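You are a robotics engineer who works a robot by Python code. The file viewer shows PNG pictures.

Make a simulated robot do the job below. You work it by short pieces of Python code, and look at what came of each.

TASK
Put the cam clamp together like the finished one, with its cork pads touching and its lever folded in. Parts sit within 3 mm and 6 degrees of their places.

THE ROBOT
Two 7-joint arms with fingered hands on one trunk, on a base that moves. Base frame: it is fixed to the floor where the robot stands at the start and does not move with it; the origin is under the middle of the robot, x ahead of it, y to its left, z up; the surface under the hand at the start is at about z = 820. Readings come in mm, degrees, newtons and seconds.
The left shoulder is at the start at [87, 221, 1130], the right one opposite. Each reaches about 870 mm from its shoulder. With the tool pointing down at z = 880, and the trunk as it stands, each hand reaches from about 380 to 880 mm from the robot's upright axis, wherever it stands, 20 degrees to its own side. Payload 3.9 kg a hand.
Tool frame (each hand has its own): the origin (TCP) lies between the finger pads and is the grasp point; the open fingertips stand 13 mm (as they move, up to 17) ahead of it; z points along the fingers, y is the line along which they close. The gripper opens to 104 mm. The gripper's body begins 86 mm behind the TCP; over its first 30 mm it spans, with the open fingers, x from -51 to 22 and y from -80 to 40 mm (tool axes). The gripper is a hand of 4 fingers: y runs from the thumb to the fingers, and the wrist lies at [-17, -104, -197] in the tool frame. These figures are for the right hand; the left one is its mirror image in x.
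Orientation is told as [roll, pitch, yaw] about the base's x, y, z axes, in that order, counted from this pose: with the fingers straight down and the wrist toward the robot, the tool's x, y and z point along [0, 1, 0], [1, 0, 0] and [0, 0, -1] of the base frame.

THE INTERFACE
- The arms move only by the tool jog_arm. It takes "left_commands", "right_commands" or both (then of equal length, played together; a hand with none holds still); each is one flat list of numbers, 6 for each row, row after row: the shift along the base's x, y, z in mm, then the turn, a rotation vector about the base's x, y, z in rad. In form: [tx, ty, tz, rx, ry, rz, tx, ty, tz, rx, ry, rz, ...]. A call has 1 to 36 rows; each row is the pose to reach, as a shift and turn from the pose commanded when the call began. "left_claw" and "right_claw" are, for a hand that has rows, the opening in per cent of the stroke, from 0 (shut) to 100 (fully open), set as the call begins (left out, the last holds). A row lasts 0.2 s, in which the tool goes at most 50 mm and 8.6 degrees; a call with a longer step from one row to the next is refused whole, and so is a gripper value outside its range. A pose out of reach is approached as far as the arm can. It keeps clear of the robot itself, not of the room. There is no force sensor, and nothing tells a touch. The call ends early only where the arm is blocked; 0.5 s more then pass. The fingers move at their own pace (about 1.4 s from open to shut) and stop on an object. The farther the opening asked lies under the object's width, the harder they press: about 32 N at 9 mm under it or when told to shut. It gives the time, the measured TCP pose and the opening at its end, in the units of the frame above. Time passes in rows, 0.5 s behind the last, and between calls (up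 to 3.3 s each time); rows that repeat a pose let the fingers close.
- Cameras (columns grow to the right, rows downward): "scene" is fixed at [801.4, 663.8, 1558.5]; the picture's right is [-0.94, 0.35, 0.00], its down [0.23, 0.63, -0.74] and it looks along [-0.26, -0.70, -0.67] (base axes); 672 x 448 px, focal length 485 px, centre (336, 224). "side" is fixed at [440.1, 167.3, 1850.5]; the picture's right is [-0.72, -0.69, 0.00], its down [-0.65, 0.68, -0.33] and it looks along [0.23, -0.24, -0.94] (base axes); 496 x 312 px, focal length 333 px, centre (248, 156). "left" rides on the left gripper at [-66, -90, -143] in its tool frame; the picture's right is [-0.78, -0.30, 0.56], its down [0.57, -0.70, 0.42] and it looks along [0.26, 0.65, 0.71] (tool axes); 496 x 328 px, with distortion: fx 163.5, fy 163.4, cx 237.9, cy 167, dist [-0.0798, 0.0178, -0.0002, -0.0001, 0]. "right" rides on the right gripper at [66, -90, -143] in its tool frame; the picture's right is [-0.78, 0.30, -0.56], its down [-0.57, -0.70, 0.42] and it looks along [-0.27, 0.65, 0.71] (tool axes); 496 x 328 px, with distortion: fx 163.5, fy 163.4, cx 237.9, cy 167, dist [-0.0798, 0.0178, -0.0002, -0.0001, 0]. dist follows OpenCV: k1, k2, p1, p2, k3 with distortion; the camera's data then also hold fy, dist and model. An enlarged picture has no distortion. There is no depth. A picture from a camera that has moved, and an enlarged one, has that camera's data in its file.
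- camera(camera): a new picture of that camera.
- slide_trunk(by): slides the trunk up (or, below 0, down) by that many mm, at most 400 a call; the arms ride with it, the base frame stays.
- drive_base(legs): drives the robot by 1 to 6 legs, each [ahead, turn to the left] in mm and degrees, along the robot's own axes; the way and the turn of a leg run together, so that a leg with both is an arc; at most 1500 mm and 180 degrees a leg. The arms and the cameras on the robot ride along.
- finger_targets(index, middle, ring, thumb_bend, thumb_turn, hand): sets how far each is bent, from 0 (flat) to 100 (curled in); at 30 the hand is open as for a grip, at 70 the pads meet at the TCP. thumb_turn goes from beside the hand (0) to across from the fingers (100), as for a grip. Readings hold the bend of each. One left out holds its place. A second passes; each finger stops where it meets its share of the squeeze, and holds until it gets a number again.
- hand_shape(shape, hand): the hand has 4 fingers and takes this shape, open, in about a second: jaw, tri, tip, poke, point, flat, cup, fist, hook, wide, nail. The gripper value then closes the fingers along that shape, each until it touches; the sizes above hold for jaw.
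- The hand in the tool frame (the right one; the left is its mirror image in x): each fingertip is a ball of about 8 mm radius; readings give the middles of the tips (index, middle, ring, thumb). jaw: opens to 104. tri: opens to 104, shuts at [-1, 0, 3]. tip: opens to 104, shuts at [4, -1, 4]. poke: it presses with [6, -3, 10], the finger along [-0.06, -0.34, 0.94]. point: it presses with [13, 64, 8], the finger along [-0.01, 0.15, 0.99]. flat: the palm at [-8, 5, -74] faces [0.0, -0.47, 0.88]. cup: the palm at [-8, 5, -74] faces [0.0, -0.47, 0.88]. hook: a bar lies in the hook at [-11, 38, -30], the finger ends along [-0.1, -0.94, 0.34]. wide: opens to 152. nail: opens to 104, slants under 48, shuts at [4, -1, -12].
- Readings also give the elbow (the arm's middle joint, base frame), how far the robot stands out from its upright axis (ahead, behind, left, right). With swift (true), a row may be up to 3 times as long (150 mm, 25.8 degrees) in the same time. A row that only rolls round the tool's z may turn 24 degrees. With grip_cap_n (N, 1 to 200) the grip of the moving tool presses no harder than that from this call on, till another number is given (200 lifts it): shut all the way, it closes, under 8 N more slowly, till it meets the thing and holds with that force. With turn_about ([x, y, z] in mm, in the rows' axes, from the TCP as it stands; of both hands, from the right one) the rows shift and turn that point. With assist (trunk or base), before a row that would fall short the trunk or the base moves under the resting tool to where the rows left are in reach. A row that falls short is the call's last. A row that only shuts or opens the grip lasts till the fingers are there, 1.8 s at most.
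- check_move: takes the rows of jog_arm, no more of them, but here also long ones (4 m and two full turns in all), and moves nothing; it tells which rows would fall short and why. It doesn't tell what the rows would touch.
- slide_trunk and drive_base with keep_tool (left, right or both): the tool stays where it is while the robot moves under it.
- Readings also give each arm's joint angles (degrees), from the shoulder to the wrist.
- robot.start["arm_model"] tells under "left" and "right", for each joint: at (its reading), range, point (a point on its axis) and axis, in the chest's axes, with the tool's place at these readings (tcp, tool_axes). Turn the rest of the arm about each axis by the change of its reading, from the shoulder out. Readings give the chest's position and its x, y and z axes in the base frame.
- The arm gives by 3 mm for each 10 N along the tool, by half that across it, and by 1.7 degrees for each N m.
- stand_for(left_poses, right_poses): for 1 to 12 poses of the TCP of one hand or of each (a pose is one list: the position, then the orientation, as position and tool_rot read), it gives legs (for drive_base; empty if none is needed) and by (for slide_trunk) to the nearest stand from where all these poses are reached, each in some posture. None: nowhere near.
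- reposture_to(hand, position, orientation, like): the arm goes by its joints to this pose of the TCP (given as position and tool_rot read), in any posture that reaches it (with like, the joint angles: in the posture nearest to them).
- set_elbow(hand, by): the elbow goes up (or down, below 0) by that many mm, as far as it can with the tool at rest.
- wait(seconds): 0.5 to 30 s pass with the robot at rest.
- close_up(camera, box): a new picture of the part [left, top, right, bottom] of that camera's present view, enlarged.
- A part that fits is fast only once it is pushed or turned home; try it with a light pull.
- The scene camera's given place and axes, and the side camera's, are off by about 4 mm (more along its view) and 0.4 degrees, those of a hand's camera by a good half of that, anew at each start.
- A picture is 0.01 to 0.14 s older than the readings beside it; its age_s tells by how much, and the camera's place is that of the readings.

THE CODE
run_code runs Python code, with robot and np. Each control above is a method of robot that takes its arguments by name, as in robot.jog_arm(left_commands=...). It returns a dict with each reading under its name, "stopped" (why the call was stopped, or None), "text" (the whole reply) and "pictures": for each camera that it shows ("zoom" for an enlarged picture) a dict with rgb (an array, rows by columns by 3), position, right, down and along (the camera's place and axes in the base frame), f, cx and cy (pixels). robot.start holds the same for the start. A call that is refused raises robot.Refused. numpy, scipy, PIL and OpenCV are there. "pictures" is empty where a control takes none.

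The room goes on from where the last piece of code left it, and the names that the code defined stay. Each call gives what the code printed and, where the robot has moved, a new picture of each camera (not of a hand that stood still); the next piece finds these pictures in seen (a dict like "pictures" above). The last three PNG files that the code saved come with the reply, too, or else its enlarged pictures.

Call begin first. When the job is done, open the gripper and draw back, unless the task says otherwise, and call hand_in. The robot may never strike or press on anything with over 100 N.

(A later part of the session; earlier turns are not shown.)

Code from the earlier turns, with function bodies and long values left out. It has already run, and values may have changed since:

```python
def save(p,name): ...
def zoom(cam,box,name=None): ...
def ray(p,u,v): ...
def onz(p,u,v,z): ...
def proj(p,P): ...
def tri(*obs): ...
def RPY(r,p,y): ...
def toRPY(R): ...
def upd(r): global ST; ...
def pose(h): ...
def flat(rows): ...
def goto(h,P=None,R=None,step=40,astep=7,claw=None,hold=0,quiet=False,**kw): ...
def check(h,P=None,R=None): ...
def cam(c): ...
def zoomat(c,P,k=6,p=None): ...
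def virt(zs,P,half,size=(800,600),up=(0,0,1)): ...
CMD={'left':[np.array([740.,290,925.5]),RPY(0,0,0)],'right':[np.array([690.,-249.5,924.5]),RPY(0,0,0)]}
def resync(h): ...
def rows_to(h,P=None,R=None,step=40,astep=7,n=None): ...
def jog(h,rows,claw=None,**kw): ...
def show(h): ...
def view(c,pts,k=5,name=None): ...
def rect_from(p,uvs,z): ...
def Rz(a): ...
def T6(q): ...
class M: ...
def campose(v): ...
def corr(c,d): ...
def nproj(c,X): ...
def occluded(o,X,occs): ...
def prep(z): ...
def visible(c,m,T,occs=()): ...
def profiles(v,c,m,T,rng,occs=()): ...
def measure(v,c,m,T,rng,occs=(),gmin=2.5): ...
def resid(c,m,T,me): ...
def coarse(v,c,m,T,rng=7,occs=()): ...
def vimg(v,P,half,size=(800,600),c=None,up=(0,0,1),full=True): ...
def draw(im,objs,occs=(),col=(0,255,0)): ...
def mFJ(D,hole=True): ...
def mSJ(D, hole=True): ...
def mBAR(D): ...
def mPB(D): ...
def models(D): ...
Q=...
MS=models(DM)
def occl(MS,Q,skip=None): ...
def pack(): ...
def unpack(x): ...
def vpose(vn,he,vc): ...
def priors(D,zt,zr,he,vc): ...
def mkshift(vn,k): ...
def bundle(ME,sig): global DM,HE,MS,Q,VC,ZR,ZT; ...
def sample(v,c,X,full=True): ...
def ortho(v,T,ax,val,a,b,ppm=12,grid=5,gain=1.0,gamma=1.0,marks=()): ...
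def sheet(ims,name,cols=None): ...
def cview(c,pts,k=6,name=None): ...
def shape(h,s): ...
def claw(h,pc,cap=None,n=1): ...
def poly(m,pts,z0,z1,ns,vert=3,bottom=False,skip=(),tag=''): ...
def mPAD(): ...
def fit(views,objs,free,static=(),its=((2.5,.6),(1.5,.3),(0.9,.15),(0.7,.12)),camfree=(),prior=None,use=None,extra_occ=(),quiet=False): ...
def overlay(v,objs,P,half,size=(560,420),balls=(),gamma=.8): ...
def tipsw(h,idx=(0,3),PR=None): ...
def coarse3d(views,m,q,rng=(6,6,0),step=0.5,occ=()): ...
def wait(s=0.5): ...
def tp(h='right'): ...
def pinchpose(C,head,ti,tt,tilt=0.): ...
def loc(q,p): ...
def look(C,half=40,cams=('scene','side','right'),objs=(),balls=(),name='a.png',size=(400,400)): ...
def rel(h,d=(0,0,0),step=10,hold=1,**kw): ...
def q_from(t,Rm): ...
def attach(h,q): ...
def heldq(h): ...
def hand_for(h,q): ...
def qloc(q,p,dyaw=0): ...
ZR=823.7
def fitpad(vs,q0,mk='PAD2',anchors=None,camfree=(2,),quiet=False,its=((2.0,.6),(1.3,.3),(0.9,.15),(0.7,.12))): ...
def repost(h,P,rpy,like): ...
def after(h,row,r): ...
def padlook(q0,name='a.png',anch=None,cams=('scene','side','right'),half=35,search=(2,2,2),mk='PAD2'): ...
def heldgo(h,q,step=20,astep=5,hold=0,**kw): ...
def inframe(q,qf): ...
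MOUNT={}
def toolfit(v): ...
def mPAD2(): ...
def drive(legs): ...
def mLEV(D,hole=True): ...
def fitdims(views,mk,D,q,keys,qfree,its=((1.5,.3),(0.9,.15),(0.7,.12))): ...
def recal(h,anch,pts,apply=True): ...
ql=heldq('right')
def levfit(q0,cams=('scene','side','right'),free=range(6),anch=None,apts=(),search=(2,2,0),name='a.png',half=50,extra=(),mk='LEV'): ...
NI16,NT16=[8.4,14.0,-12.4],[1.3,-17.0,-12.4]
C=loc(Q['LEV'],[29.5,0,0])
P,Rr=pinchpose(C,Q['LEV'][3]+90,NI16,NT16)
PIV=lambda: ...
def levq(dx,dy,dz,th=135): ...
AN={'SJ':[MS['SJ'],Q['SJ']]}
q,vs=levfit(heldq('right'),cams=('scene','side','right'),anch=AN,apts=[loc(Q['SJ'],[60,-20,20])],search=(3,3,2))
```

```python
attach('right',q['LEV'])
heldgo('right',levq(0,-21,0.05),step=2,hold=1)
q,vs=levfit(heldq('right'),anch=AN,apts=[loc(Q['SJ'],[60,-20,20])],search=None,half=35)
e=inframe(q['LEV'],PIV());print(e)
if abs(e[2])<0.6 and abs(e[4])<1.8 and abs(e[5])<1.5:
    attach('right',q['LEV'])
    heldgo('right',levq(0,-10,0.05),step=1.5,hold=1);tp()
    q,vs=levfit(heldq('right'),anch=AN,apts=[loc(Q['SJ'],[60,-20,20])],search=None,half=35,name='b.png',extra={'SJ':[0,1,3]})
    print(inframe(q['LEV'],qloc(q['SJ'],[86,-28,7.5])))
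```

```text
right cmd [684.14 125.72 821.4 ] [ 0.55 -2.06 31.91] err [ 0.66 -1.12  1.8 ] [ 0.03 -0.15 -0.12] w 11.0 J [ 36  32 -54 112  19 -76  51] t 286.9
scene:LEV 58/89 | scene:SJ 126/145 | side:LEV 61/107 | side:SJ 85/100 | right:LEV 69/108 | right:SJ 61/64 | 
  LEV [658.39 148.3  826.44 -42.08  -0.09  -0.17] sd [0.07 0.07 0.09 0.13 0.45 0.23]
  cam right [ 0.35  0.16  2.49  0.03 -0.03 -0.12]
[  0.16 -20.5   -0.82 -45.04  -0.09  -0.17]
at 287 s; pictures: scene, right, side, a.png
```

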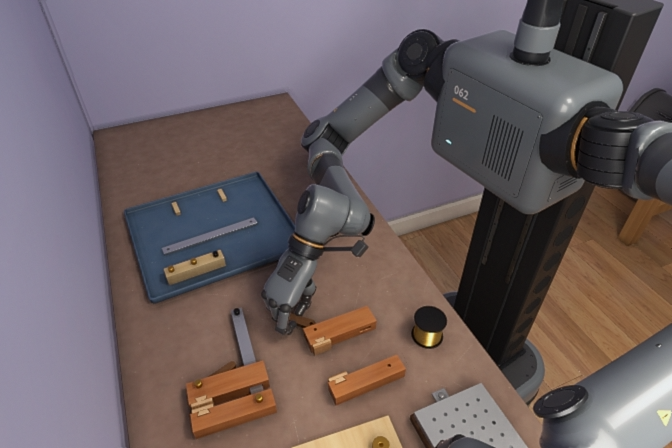

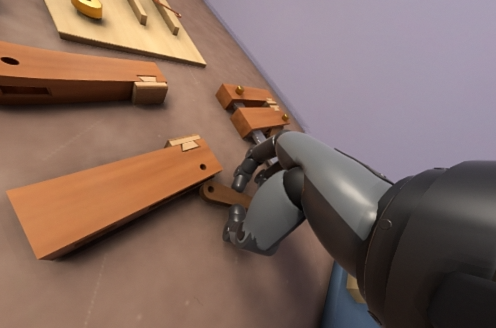

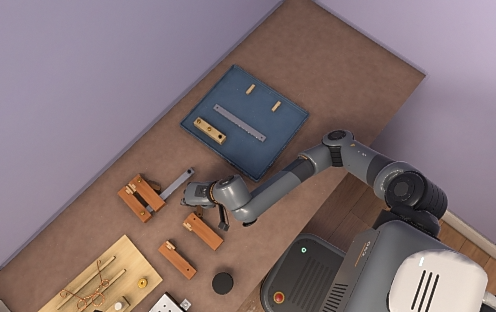

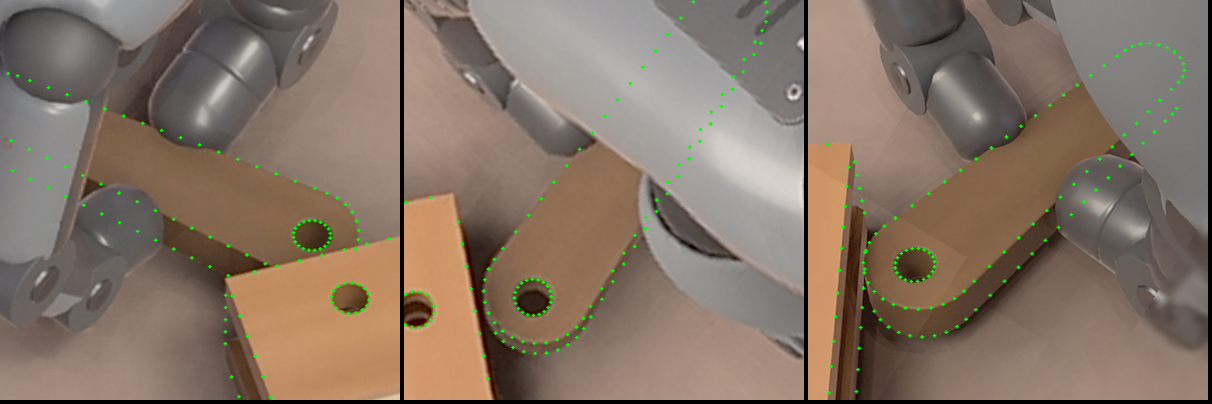

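```python
attach('right',q['LEV'])
for dy in (-18.5,-12,-5):
    heldgo('right',levq(0,dy,0.05),step=1.5,hold=1)
    q,vs=levfit(heldq('right'),anch=AN,apts=[loc(Q['SJ'],[60,-20,20])],search=None,half=35,name='b.png',extra={'SJ':[0,1,3]})
    e=inframe(q['LEV'],qloc(q['SJ'],[86,-28,7.5]));print(dy,e)
    if np.linalg.norm(q['SJ'][:2]-Q['SJ'][:2])>0.6 or abs(e[2])>0.9 or abs(e[1]-dy)>1.5: break
    attach('right',q['LEV'])
```

```text
right cmd [683.88 127.74 822.18] [ 0.74 -2.1  31.95] err [ 1.02 -0.44  1.12] [-0.15 -0.21 -0.16] w 11.0 J [ 36  32 -54 112  19 -76  51] t 287.6
scene:LEV 57/89 | scene:SJ 124/145 | side:LEV 59/107 | side:SJ 84/100 | right:LEV 71/108 | right:SJ 53/64 | 
  LEV [657.33 149.73 827.38 -41.96  -0.27  -0.26] sd [0.06 0.07 0.1  0.14 0.46 0.21]
  SJ [569.85 192.3  819.76   2.91   0.     0.  ] sd [0.04 0.04 0.04]
  cam right [ 0.41  0.61  1.   -0.04  0.   -0.01]
-18.5 [ -0.78 -18.95   0.12 -44.87  -0.27  -0.26]
right cmd [684.31 134.79 821.96] [ 1.06 -2.29 31.87] err [-0.91 -2.29  0.84] [ 0.07  0.15 -0.16] w 12.2 J [ 36  30 -54 111  19 -76  52] t 288.9
scene:LEV 27/60 | scene:SJ 124/145 | side:LEV 36/82 | side:SJ 86/100 | right:LEV 46/83 | right:SJ 55/61 | 
  LEV [658.76 158.06 827.11 -44.66   1.57  -0.3 ] sd [0.09 0.12 0.15 0.16 0.52 0.29]
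  SJ [569.85 192.3  819.76   2.91   0.     0.  ] sd [0.04 0.04 0.04]
  cam right [ 1.48  0.64  0.61 -0.04  0.02 -0.02]
-12 [  1.06 -10.71  -0.15 -47.57   1.57  -0.3 ]
right cmd [683.9  141.62 821.93] [ 0.99 -0.7  34.5 ] err [ 1.   -1.52  1.47] [ 0.04  0.14 -0.2 ] w 12.2 J [ 38  30 -54 109  22 -76  49] t 290.3
scene:LEV 22/55 | scene:SJ 123/145 | side:LEV 17/61 | side:SJ 92/100 | right:LEV 27/63 | right:SJ 43/49 | 
  LEV [657.02 164.42 827.32 -42.33  -0.05  -0.66] sd [0.16 0.14 0.22 0.21 0.59 0.43]
  SJ [569.85 192.34 819.76   3.27   0.     0.  ] sd [0.04 0.04 0.04]
  cam right [ 0.77 -0.51  0.8   0.01  0.02  0.04]
-5 [ -0.56  -4.85   0.06 -45.6   -0.05  -0.66]
at 290 s; pictures: scene, right, side, b.png
```

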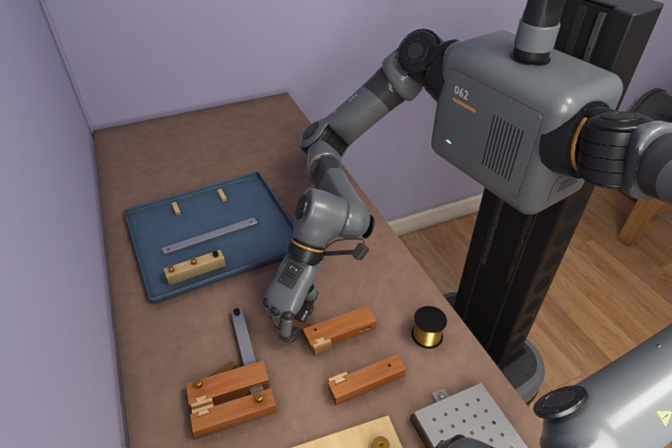

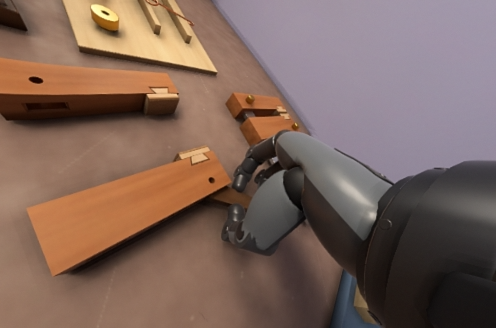

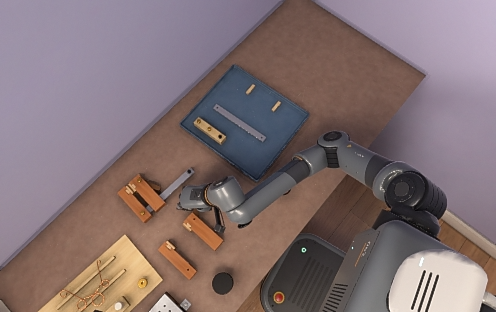

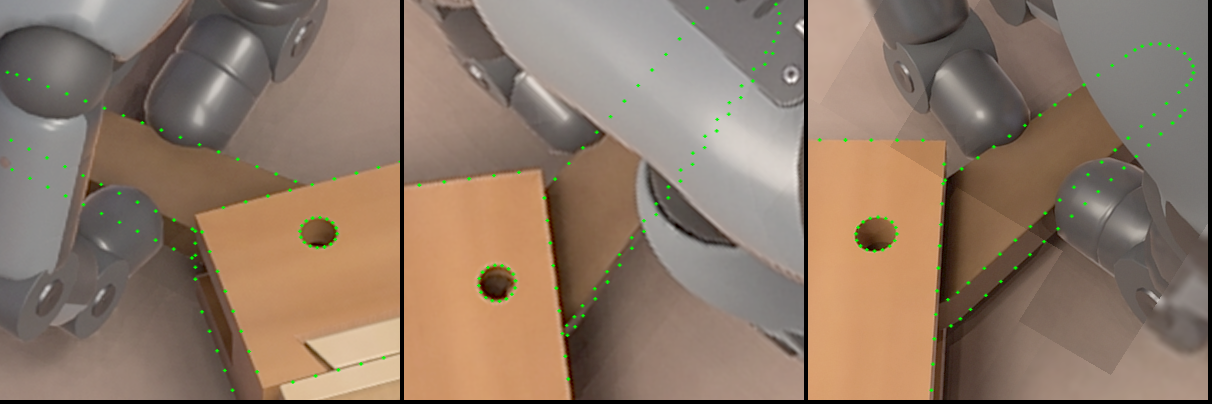

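```python
Q['SJ']=q['SJ'];AN={'SJ':[MS['SJ'],Q['SJ']]}
heldgo('right',levq(0,0,0.0),step=1.5,hold=1);tp()
def camover(h,Pc,yaw,pitch=0,roll=0):
    Rr=RPY(roll,pitch,yaw);return np.array(Pc,float)-Rr@MOUNT[h][0],Rr
HOLE=loc(Q['SJ'],[86,-28,24])
P,Rr=camover('left',HOLE+[0,0,235],-5);print(P)
shape('left','tip');jog('left',[[0]*6],claw=25)
repost('left',[720,400,1000],[0,0,-15],[50,60,-35,100,55,-75,25])
check('left',P,Rr)
```

```text
right cmd [684.37 146.82 821.47] [ 1.64 -0.59 35.09] err [ 0.33 -1.12  1.83] [ 0.19 -0.   -0.39] w 12.2 J [ 38  29 -54 109  23 -75  49] t 291.8
291.8 12.2 [  8.1  12.1 -12.3] [  1.2 -16.9 -13.3] 14.2 [74.0, 100.0, 100.0, 50.0, 100.0]
[753.18 226.63 935.81]
left cmd [ 720.  400. 1000.] [  0.   0. -15.] err [-2.2  1.4 -0.2] [0.05 0.19 0.  ] w 25.2 J [ 45  61 -24 101  71 -77   9] t 297.2
[299.0, 491.0, 1064.9]
every row is in reach
left fingertips at the last pose, as now bent (base frame): [[772.0, 216.0, 932.0], [750.0, 238.0, 982.0], [749.0, 257.0, 990.0], [731.0, 229.0, 933.0]]
at 297 s; pictures: scene, right, left, side
```

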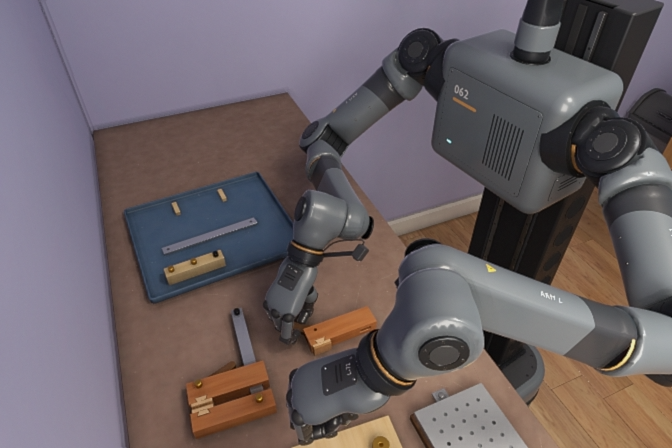

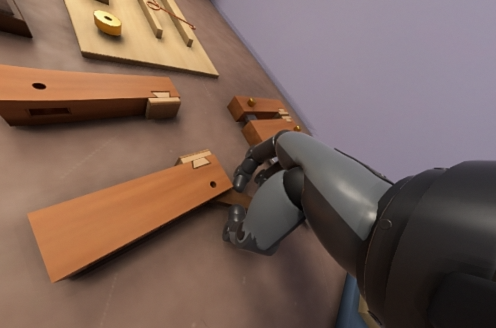

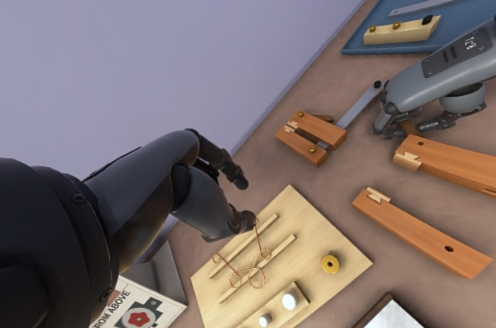

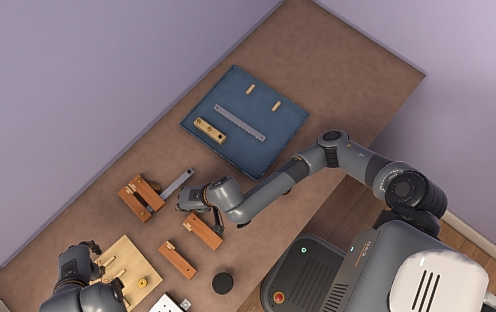

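```python
goto('left',P+[0,0,25],Rr,step=25,hold=1)
def stretch(im,lo,hi,g=0.7): return (np.clip((im.astype(float)-lo)/(hi-lo),0,1)**g*255).astype(np.uint8)
def holeview(c,qj,hxy,zs,anch,n=3,half=6,hi=90,apts=()):
    H=loc(qj,[*hxy,24]);v=cview(c,[H]+list(apts))
    if c in CMD: fit([v],anch,{},camfree=[0],its=((3,.8),(1.5,.3),(0.8,.12)))
    # average several frames of the hole tile against grain
    z0=v['zs'][0];acc=np.asarray(z0['rgb'],float)
    for i in range(n-1): acc+=np.asarray(zoomat(c,H,6,v['full'])['rgb'],float)
    z0['rgb']=(acc/n).astype(np.uint8);v2=dict(v,zs=[z0])
    print('camera in jaw frame',T6(qj)[1].T@(campose(v)[0]-H))
    mk=[(hxy[0]+3.2*np.cos(a),hxy[1]+3.2*np.sin(a)) for a in np.radians(np.arange(0,360,30))]
    return v,[ortho(v2,T6(qj),'z',z,(hxy[0]-half,hxy[0]+half),(hxy[1]-half,hxy[1]+half),ppm=32,grid=1,gamma=.45,gain=1.5,marks=mk) for z in zs]
v1,i1=holeview('left',Q['SJ'],(86,-28),[16.4],AN,apts=[loc(Q['SJ'],[20,-19,24])])
v2,i2=holeview('side',Q['SJ'],(86,-28),[16.4],AN)
sheet(i1+i2,'a.png')
```

```text
left cmd [753.18 226.63 960.81] [ 0.  0. -5.] err [-0.28 -0.33 -1.21] [-0.07  0.41  0.1 ] w 25.2 J [ 53  43 -41 105  46 -81  40] t 299.3
left:SJ 58/58 | 
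  cam left [-0.14 -1.06 -0.28 -0.03 -0.04 -0.12]
camera in jaw frame [  0.89  -0.29 261.01]
camera in jaw frame [-219.98   10.26 1008.87]
at 299 s; pictures: scene, left, side, a.png
```

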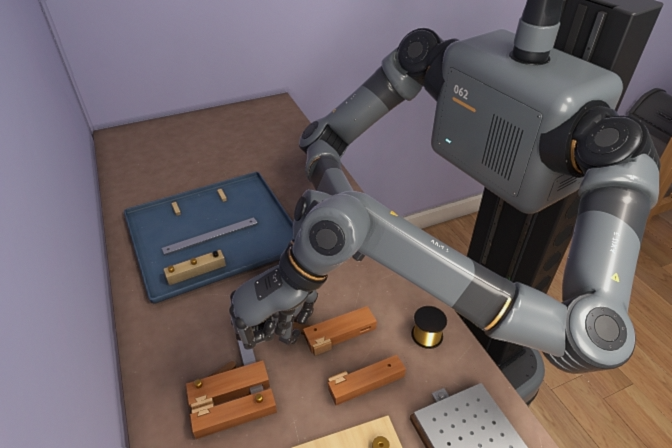

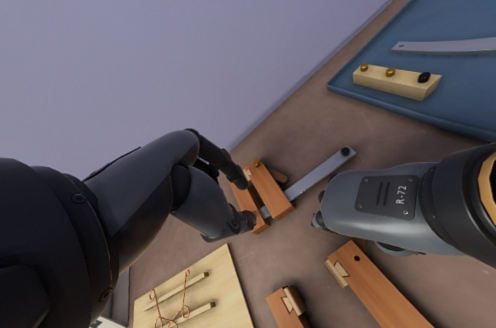

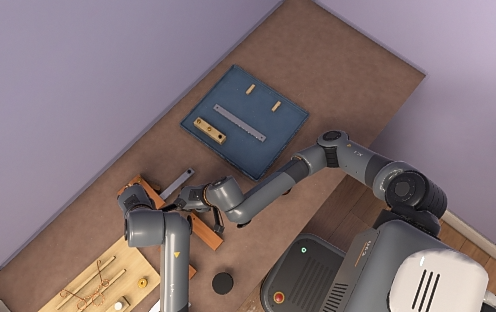

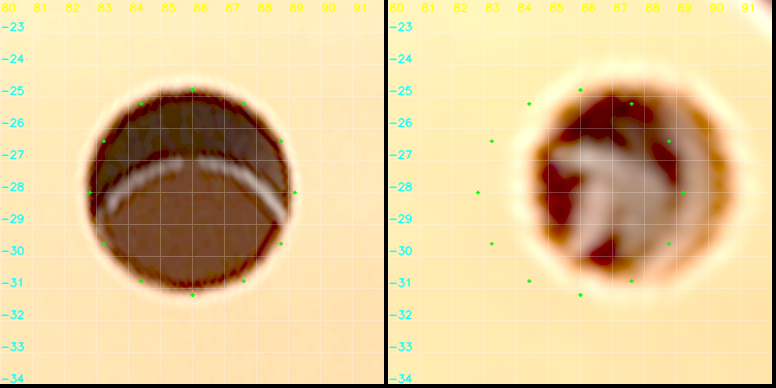

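```python
def relj(h,qj,d,**kw): return rel(h,T6(qj)[1]@np.array(d,float),**kw)
relj('right',Q['SJ'],[0,2.2,0],step=1.2);tp()
v1,i1=holeview('left',Q['SJ'],(86,-28),[16.4],AN,apts=[loc(Q['SJ'],[20,-19,24])])
sheet(i1,'a.png')
```

```text
right cmd [684.25 149.01 821.47] [ 1.64 -0.59 35.09] err [ 0.65 -1.21  0.93] [ 0.19 -0.   -0.39] w 10.4 J [ 39  30 -54 108  23 -75  49] t 300.0
300.0 10.4 [  8.1  12.1 -12.3] [  0.4 -16.6 -12.7] 14.1 [74.0, 100.0, 100.0, 50.0, 100.0]
left:SJ 57/58 | 
  cam left [ 0.22 -0.86  0.09  0.02  0.   -0.06]
camera in jaw frame [  0.5    0.16 260.77]
at 300 s; pictures: scene, side, a.png
```

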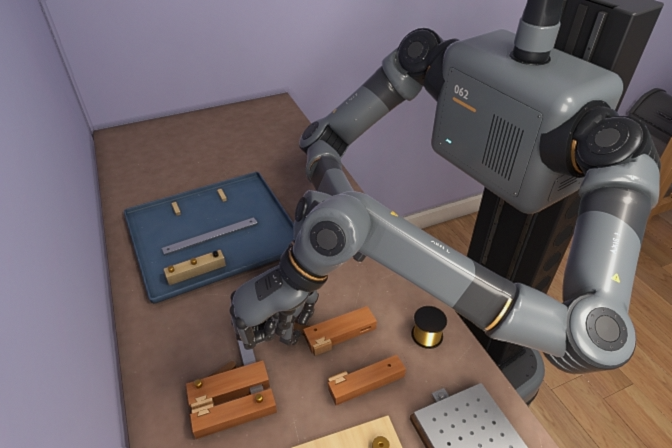

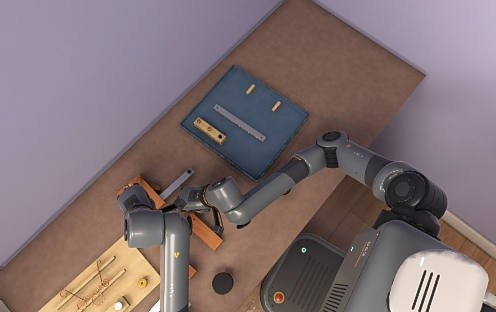

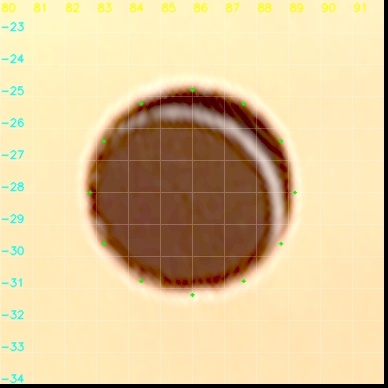

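```python
relj('right',Q['SJ'],[0.55,0.75,0],step=1.2)
v1,i1=holeview('left',Q['SJ'],(86,-28),[16.4],AN,apts=[loc(Q['SJ'],[20,-19,24])])
sheet(i1,'a.png')
```

```text
right cmd [684.75 149.79 821.47] [ 1.64 -0.59 35.09] err [ 0.05 -1.99  0.33] [ 0.27  0.06 -0.39] w 10.4 J [ 39  29 -54 108  23 -74  49] t 300.5
left:SJ 49/59 | 
  cam left [ 0.44 -0.83  0.27  0.16  0.1   0.1 ]
camera in jaw frame [  0.31  -0.04 260.6 ]
at 301 s; pictures: scene, side, a.png
```

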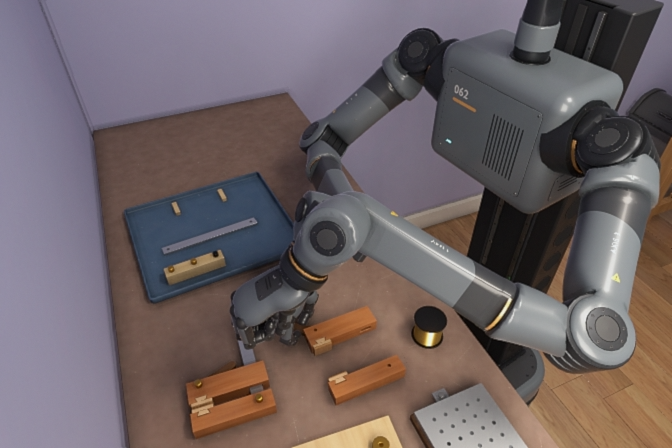

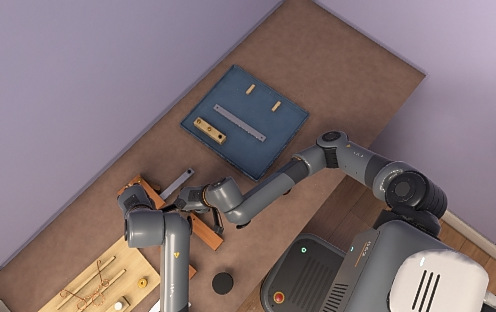

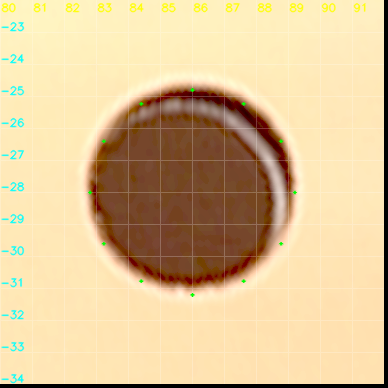

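```python
vs=[cview(c,[loc(Q['SJ'],[20,-19,24]),loc(Q['SJ'],[80,-19,24])]) for c in ('scene','side')]
Q['SJ']=fit(vs,{'SJ':[MS['SJ'],Q['SJ']]},{'SJ':[0,1,3]})['SJ'];AN={'SJ':[MS['SJ'],Q['SJ']]}
jog('right',[[0]*6],claw=24);wait(1.0);tp()
vs=[cview(c,[loc(Q['SJ'],[20,-19,24]),loc(Q['SJ'],[80,-19,24])]) for c in ('scene','side')]
Q['SJ']=fit(vs,{'SJ':[MS['SJ'],Q['SJ']]},{'SJ':[0,1,3]})['SJ'];AN={'SJ':[MS['SJ'],Q['SJ']]}
v1,i1=holeview('left',Q['SJ'],(86,-28),[16.4],AN,apts=[loc(Q['SJ'],[20,-19,24])])
v=cview('right',[loc(levq(0,0,0),[20,0,5])],k=4)
sheet(i1+[vimg(v,loc(levq(0,0,0),[20,0,5]),40,(450,384))],'a.png')
```

```text
scene:SJ 127/145 | side:SJ 84/100 | 
  SJ [569.54 192.58 819.76   3.67   0.     0.  ] sd [0.04 0.05 0.05]
303.0 25.2 [  9.3  18.9 -11.8] [  0.1 -21.6 -13.2] 26.0 [71.0, 93.0, 95.0, 50.0, 100.0]
scene:SJ 124/145 | side:SJ 82/100 | 
  SJ [569.42 192.4  819.76   3.92   0.     0.  ] sd [0.04 0.04 0.04]
left:SJ 58/59 | 
  cam left [-0.09 -0.46  0.04  0.01 -0.   -0.02]
camera in jaw frame [  0.55  -0.44 260.8 ]
at 303 s; pictures: scene, right, side, a.png
```

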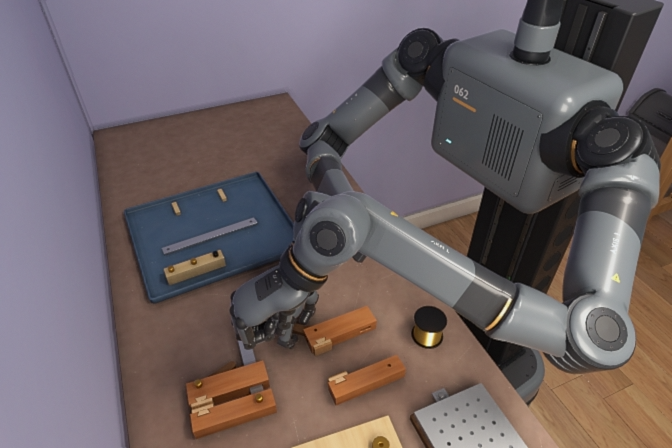

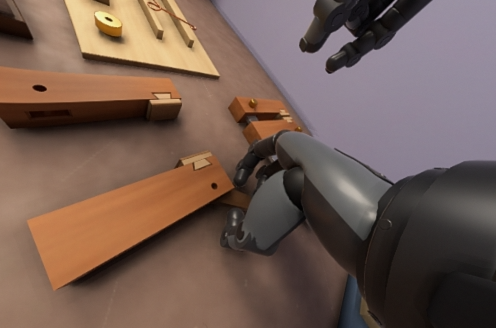

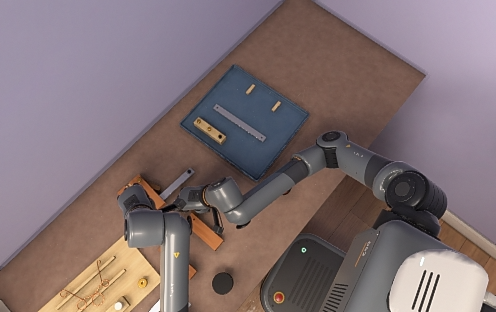

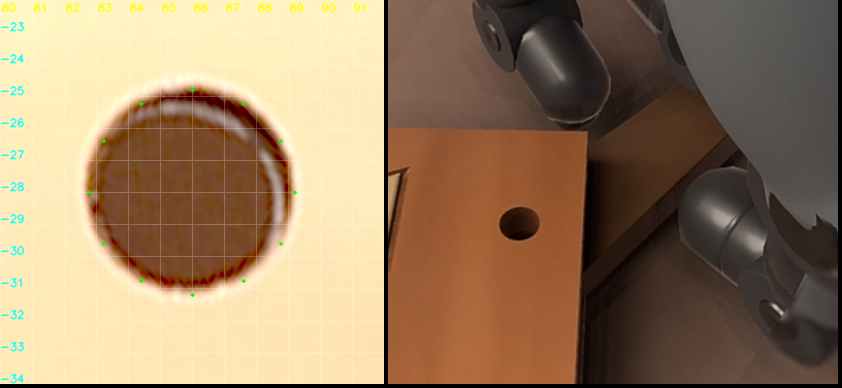

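```python
goto('left',[720,400,1000],RPY(0,0,-15))
rel('right',[2,-2,30],step=6,hold=0)
rel('right',[0,0,30],step=15,hold=0)
goto('right',[760,-110,900],RPY(0,0,0))
PINS=[loc(Q['PB'],[x,0,23.3]) for x in(-45,0,45)];print(PINS)
vr=cview('right',[p+[0,0,5] for p in PINS]+[loc(Q['PB'],[-55,0,10])]);vsn=cview('scene',[PINS[1]]);vd=cview('side',[PINS[1]])
Q['PB']=fit([vsn,vd,vr],{'PB':[MS['PB'],Q['PB']]},{'PB':[0,1,2,3]},camfree=[2])['PB']
sheet([vimg(vr,p+[0,0,5],14,(380,380)) for p in PINS],'a.png')
```

```text
left cmd [ 720.  400. 1000.] [  0.   0. -15.] err [-1.2  0.8  0.2] [-0.2  -0.36  0.3 ] w 25.2 J [ 44  60 -22 101  70 -77   9] t 304.6
right cmd [686.75 147.79 851.47] [ 1.64 -0.59 35.09] err [ 0.55 -1.19  0.03] [ 0.27  0.06 -0.39] w 25.2 J [ 41  30 -52 110  26 -78  48] t 306.2
right cmd [686.75 147.79 881.47] [ 1.64 -0.59 35.09] err [ 2.25 -0.69  1.03] [ 0.19 -0.   -0.39] w 25.2 J [ 43  30 -49 112  28 -82  48] t 307.0
right cmd [ 760. -110.  900.] [-0.  0. -0.] err [ 1.2 -1.6  1.1] [-0.  -0.1 -0.3] w 25.2 J [ 24  51 -26 122  29 -90  58] t 309.0
[array([788.12, -70.99, 847.5 ]), array([832.85, -66.07, 847.5 ]), array([877.58, -61.15, 847.5 ])]
scene:PB 96/102 | side:PB 109/114 | right:PB 106/114 | 
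  PB [832.85 -66.07 824.23   6.29   0.     0.  ] sd [0.04 0.04 0.07 0.04]
  cam right [ 0.18  1.08  0.19 -0.14 -0.02 -0.05]
at 309 s; pictures: scene, right, left, side, a.png
```

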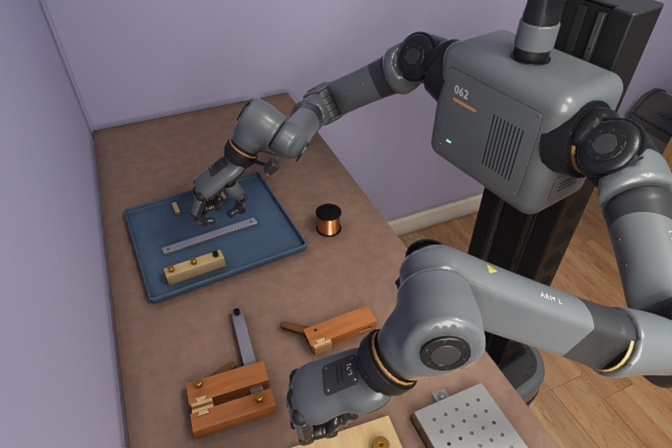

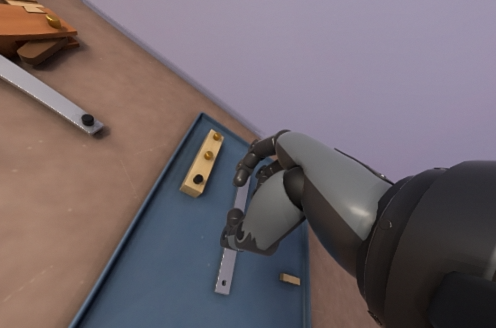

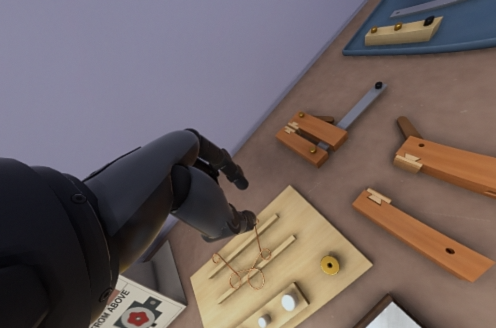

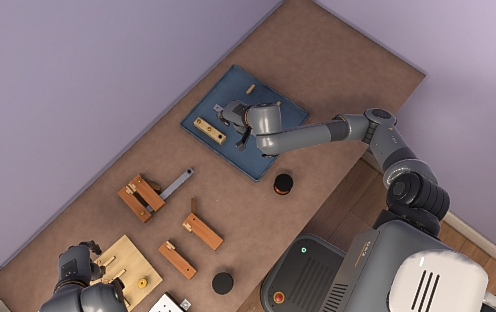

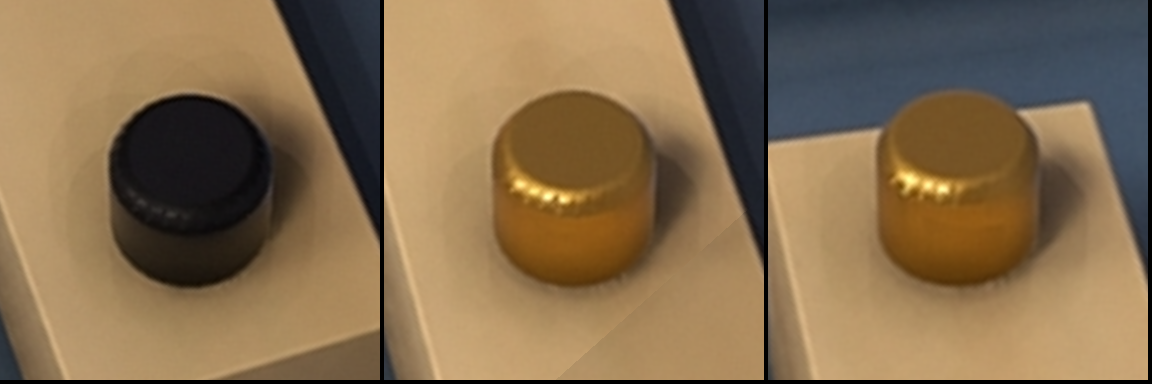

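```python
def visible(c,m,T,occs=()):
    X=m.P@T[1].T+T[0];w=c[0]-X;w/=np.linalg.norm(w,axis=1)[:,None]
    d1=((m.N1@T[1].T)*w).sum(1);d2=((m.N2@T[1].T)*w).sum(1)
    vis=np.where(np.char.startswith(m.tag,'sil'),d1*d2<0,(d1>0.08)|(d2>0.08))
    return X,vis&~occluded(c[0],X,list(occs))
PD=dict(R=6.0,H=10.0,c=1.4,rs=2.9,L=22.,ct=1.0)
def ring(m,r,z,n1,n2,n,tag):
    for a in np.radians(np.arange(n)*360/n):
        e=np.array([np.cos(a),np.sin(a),0]);u=np.array([0,0,1.])
        m.P.append(r*e+z*u);m.T.append([-np.sin(a),np.cos(a),0]);m.N1.append(n1[0]*e+n1[1]*u);m.N2.append(n2[0]*e+n2[1]*u);m.tag.append(tag)
def gens(m,r,z0,z1,n,tag):
    for a in np.radians(np.arange(48)*7.5):
        e=lambda b:np.array([np.cos(b),np.sin(b),0]);d=np.radians(3.75)
        m.seg(r*e(a)+[0,0,z0],r*e(a)+[0,0,z1],e(a-d),e(a+d),n,tag,0.1)
def mPIN(D,shank=False):
    m=M();s=.7071
    ring(m,D['R']-D['c'],D['H'],(0,1),(s,s),28,'siltop');ring(m,D['R'],D['H']-D['c'],(s,s),(1,0),28,'silsh');ring(m,D['R'],0,(1,0),(0,-1),28,'silbot')
    gens(m,D['R'],0,D['H']-D['c'],6,'silhead')
    if shank:
        gens(m,D['rs'],-D['L']+D['ct'],0,14,'silshank');ring(m,D['rs'],-D['L']+D['ct'],(1,0),(s,-s),24,'siltip')
        m.boxes=[(np.array([-6,-2.6,0.]),np.array([6,2.6,8.5])),(np.array([-2.6,-6,0.]),np.array([2.6,6,8.5])),(np.array([-4.6,-4.6,0.]),np.array([4.6,4.6,8.5]))]
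    return m.done()
PV=[vsn,vd,vr];QP=[]
for p in PINS:
    D_,q_=fitdims(PV,mPIN,PD,np.r_[p,0,0,0],['R','H','c'],[0,1,2]);QP.append(q_)
sheet([overlay(v,[[mPIN(D_),q_]],p+[0,0,5],14,(380,380)) for v in PV],'a.png')
```

```text
{'R': 5.71, 'H': 16.05, 'c': 7.82, 'rs': 2.9, 'L': 22.0, 'ct': 1.0} [788.09 -70.99 848.3    0.     0.     0.  ] [(40, 40), (40, 40), (37, 40)]
{'R': 5.89, 'H': 17.35, 'c': 9.2, 'rs': 2.9, 'L': 22.0, 'ct': 1.0} [832.88 -66.12 848.3    0.     0.     0.  ] [(37, 40), (38, 40), (38, 40)]
{'R': 5.87, 'H': 12.0, 'c': 3.68, 'rs': 2.9, 'L': 22.0, 'ct': 1.0} [877.62 -61.13 848.31   0.     0.     0.  ] [(40, 40), (40, 40), (38, 40)]
at 309 s; pictures: a.png
```

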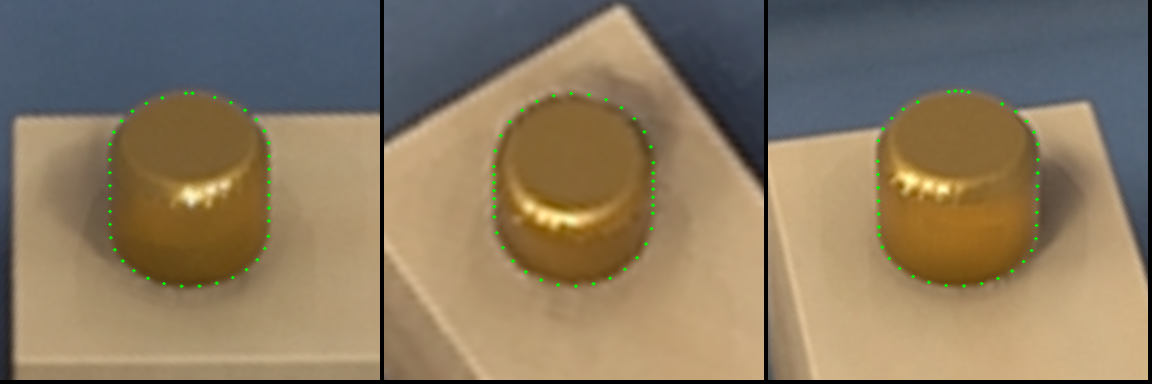

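```python
PD.update(R=5.9,H=9.45,c=1.2);MS['HEAD']=mPIN(PD)
NI12,NT12=[8.0,11.0,-12.4],[1.1,-14.8,-12.4]
jog('right',[[0]*6],claw=21);wait(1.0);tp()
C=np.r_[QP[2][:2],847.5+9.0]
P,Rr=pinchpose(C,50,NI12,NT12);print(P,toRPY(Rr))
goto('right',P+[0,0,35],Rr,step=25)
goto('right',P+[0,0,12],Rr,step=8)
goto('right',P+[0,0,3],Rr,step=4,hold=1)
vs=[cview('scene',[C]),cview('side',[C]),cview('right',[C,PINS[1],PINS[0]])]
fit(vs[2:],{'PB':[MS['PB'],Q['PB']],'p':[MS['HEAD'],QP[2]],'p1':[MS['HEAD'],QP[1]],'p0':[MS['HEAD'],QP[0]]},{},camfree=[0]);toolfit(vs[2])
sheet([overlay(v,[[MS['HEAD'],QP[2]]],C,28,(400,400),tipsw('right'),gamma=.6) for v in vs],'a.png')
```

```text
310.7 21.6 [  8.5  17.7 -11.4] [  0.2 -19.3 -13. ] 22.4 [72.0, 93.0, 95.0, 50.0, 100.0]
[881.53 -64.08 844.1 ] [ 0.    0.   35.03]
right cmd [881.53 -64.08 879.1 ] [ 0.    0.   35.03] err [ 1.47 -0.72  0.8 ] [-0.11 -0.2  -0.03] w 21.6 J [ 43  45 -31  87  53 -67  11] t 313.0
right cmd [881.53 -64.08 856.1 ] [ 0.    0.   35.03] err [ 0.97 -1.02  0.2 ] [-0.02 -0.14 -0.03] w 21.6 J [ 42  44 -32  86  52 -65  10] t 314.8
right cmd [881.53 -64.08 847.1 ] [ 0.    0.   35.03] err [-0.03 -1.32  0.7 ] [-0.02 -0.14 -0.03] w 21.6 J [ 41  44 -32  85  51 -64  10] t 315.7
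right:PB 58/65 | right:p 32/40 | right:p1 34/40 | right:p0 23/28 | 
  cam right [-0.06  1.66  1.3  -0.09 -0.06 -0.02]
right tool by camera - cmd [ 0.23 -1.43  0.34] [-0.15 -0.1  -0.01]
at 316 s; pictures: scene, right, side, a.png
```

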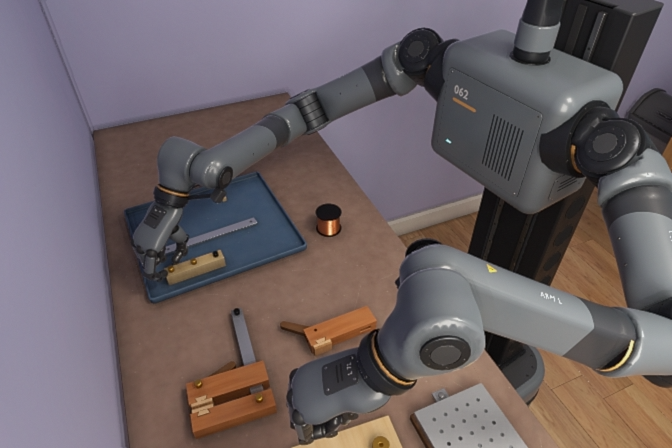

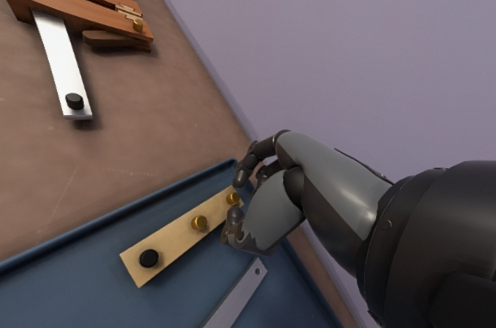

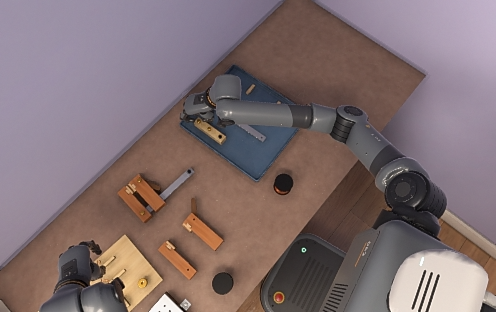

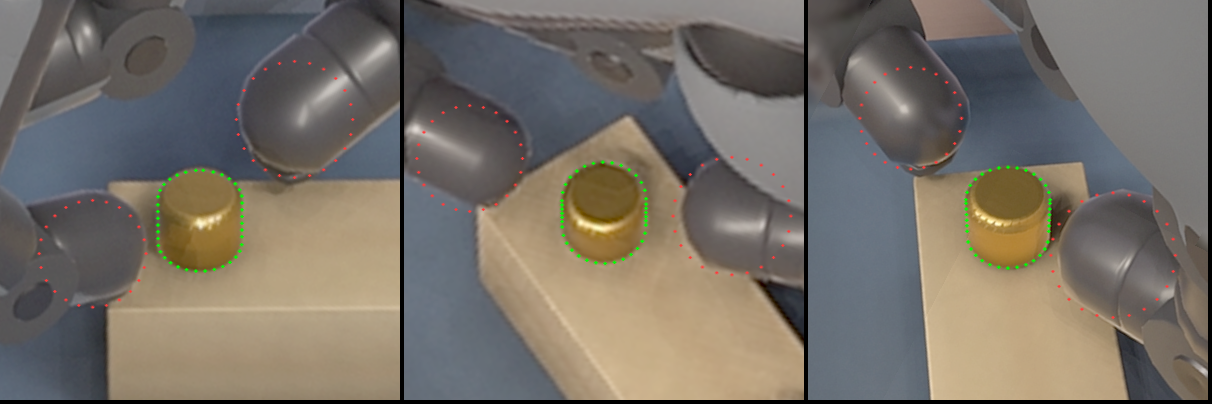

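```python
CMD['right'][0]=CMD['right'][0]+[0.2,-1.15,0.3]
goto('right',P+[0,0,2],Rr,hold=0)
goto('right',P+[0,0,-0.3],Rr,step=1.5,hold=1)
claw('right',0,cap=5);wait(1.0);tp()
v1=look(C,half=25,objs=[[MS['HEAD'],QP[2]]],name='a.png')
rel('right',[0,0,6],step=2);wait(0.5);tp()
v2=look(C,half=25,objs=[[MS['HEAD'],QP[2]+[0,0,6,0,0,0]],[MS['PB'],Q['PB']]],name='b.png')
```

```text
right cmd [881.53 -64.08 846.1 ] [ 0.    0.   35.03] err [ 0.07 -0.52 -0.1 ] [-0.02 -0.14 -0.03] w 21.6 J [ 41  43 -32  85  51 -64  10] t 316.4
right cmd [881.53 -64.08 843.8 ] [ 0.    0.   35.03] err [ 0.47 -0.32  0.1 ] [-0.02 -0.14 -0.03] w 21.6 J [ 42  44 -33  85  51 -63  11] t 317.0
right nail claw 0 w 9.5 bend [74.0, 93.0, 95.0, 50.0, 100.0] tips [[7.5, 10.0, -11.5], [-10.8, -4.1, -46.0], [-30.5, -7.4, -54.5], [1.0, -15.4, -12.8]]
318.7 6.3 [  7.7   8.1 -12.7] [ -0.3 -15.  -13.1] 8.8 [75.0, 98.0, 100.0, 50.0, 100.0]
right cmd [881.53 -64.08 849.8 ] [ 0.    0.   35.03] err [0.87 0.18 0.9 ] [-0.02 -0.14 -0.03] w 6.1 J [ 42  44 -33  86  52 -64  11] t 319.7
320.2 6.1 [  7.7   8.1 -12.7] [ -0.3 -15.  -13.1] 8.8 [75.0, 100.0, 100.0, 50.0, 100.0]
at 320 s; pictures: scene, right, side, a.png, b.png
```

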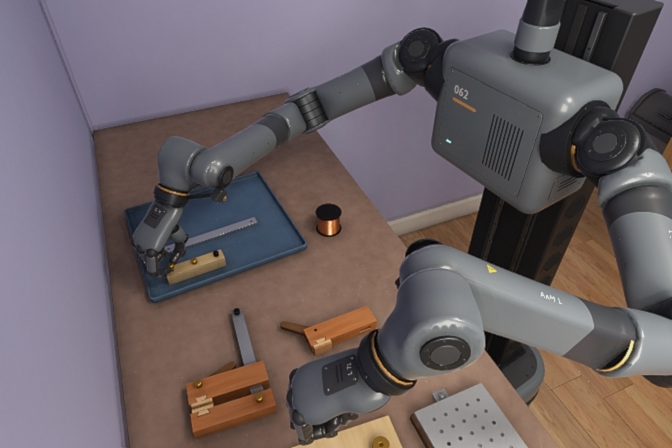

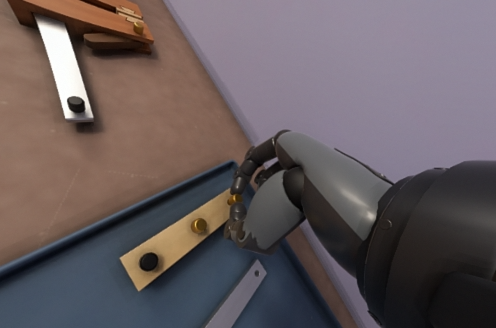

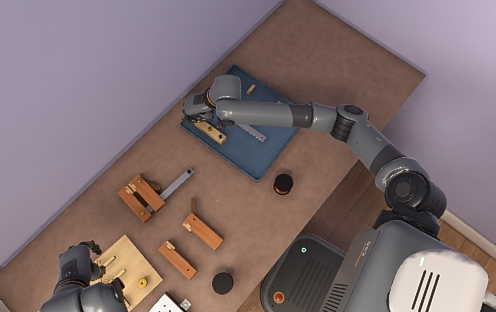

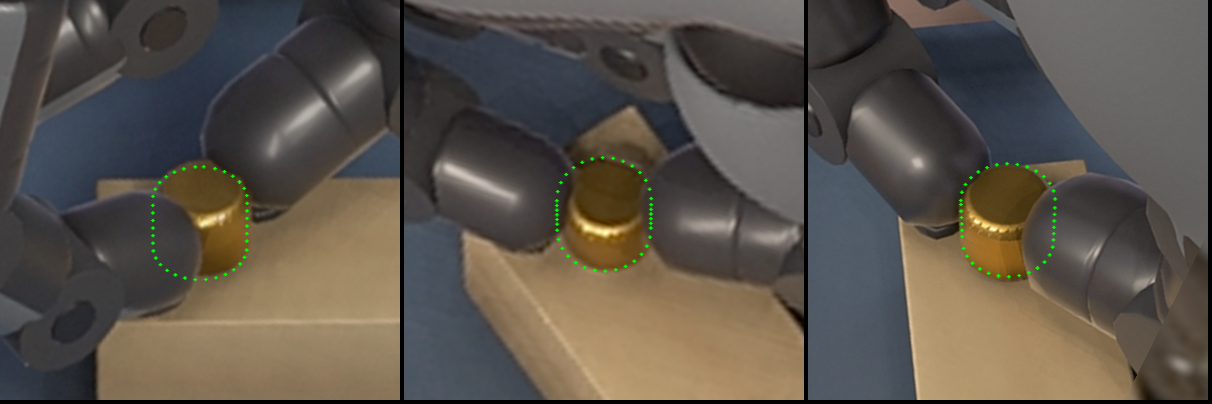

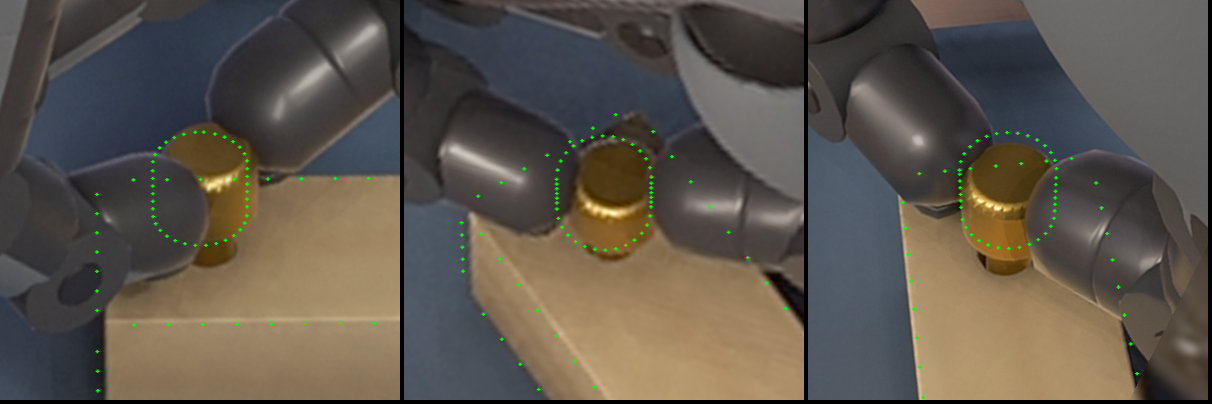

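```python
rel('right',[0,0,10],step=2.5,hold=0);tp()
v2=look(C+[0,0,6],half=32,objs=[[MS['PB'],Q['PB']]],name='a.png')
rel('right',[0,0,16],step=2.5);tp()
v2=look(C+[0,0,14],half=32,objs=[[MS['PB'],Q['PB']]],name='b.png')
```

```text
right cmd [881.53 -64.08 859.8 ] [ 0.    0.   35.03] err [-0.63  0.08 -0.1 ] [-0.11 -0.2  -0.03] w 6.0 J [ 42  44 -32  86  52 -65  11] t 321.5
321.5 6.0 [  7.7   8.1 -12.7] [ -0.3 -15.  -13.1] 8.8 [75.0, 100.0, 100.0, 50.0, 100.0]
right cmd [881.53 -64.08 875.8 ] [ 0.    0.   35.03] err [-0.03 -0.52 -0.2 ] [-0.11 -0.2  -0.03] w 5.7 J [ 43  45 -32  87  53 -66  12] t 323.2
323.2 5.7 [  7.7   8.1 -12.7] [ -0.3 -15.  -13.1] 8.8 [75.0, 100.0, 100.0, 50.0, 100.0]
at 323 s; pictures: scene, right, side, a.png, b.png
```

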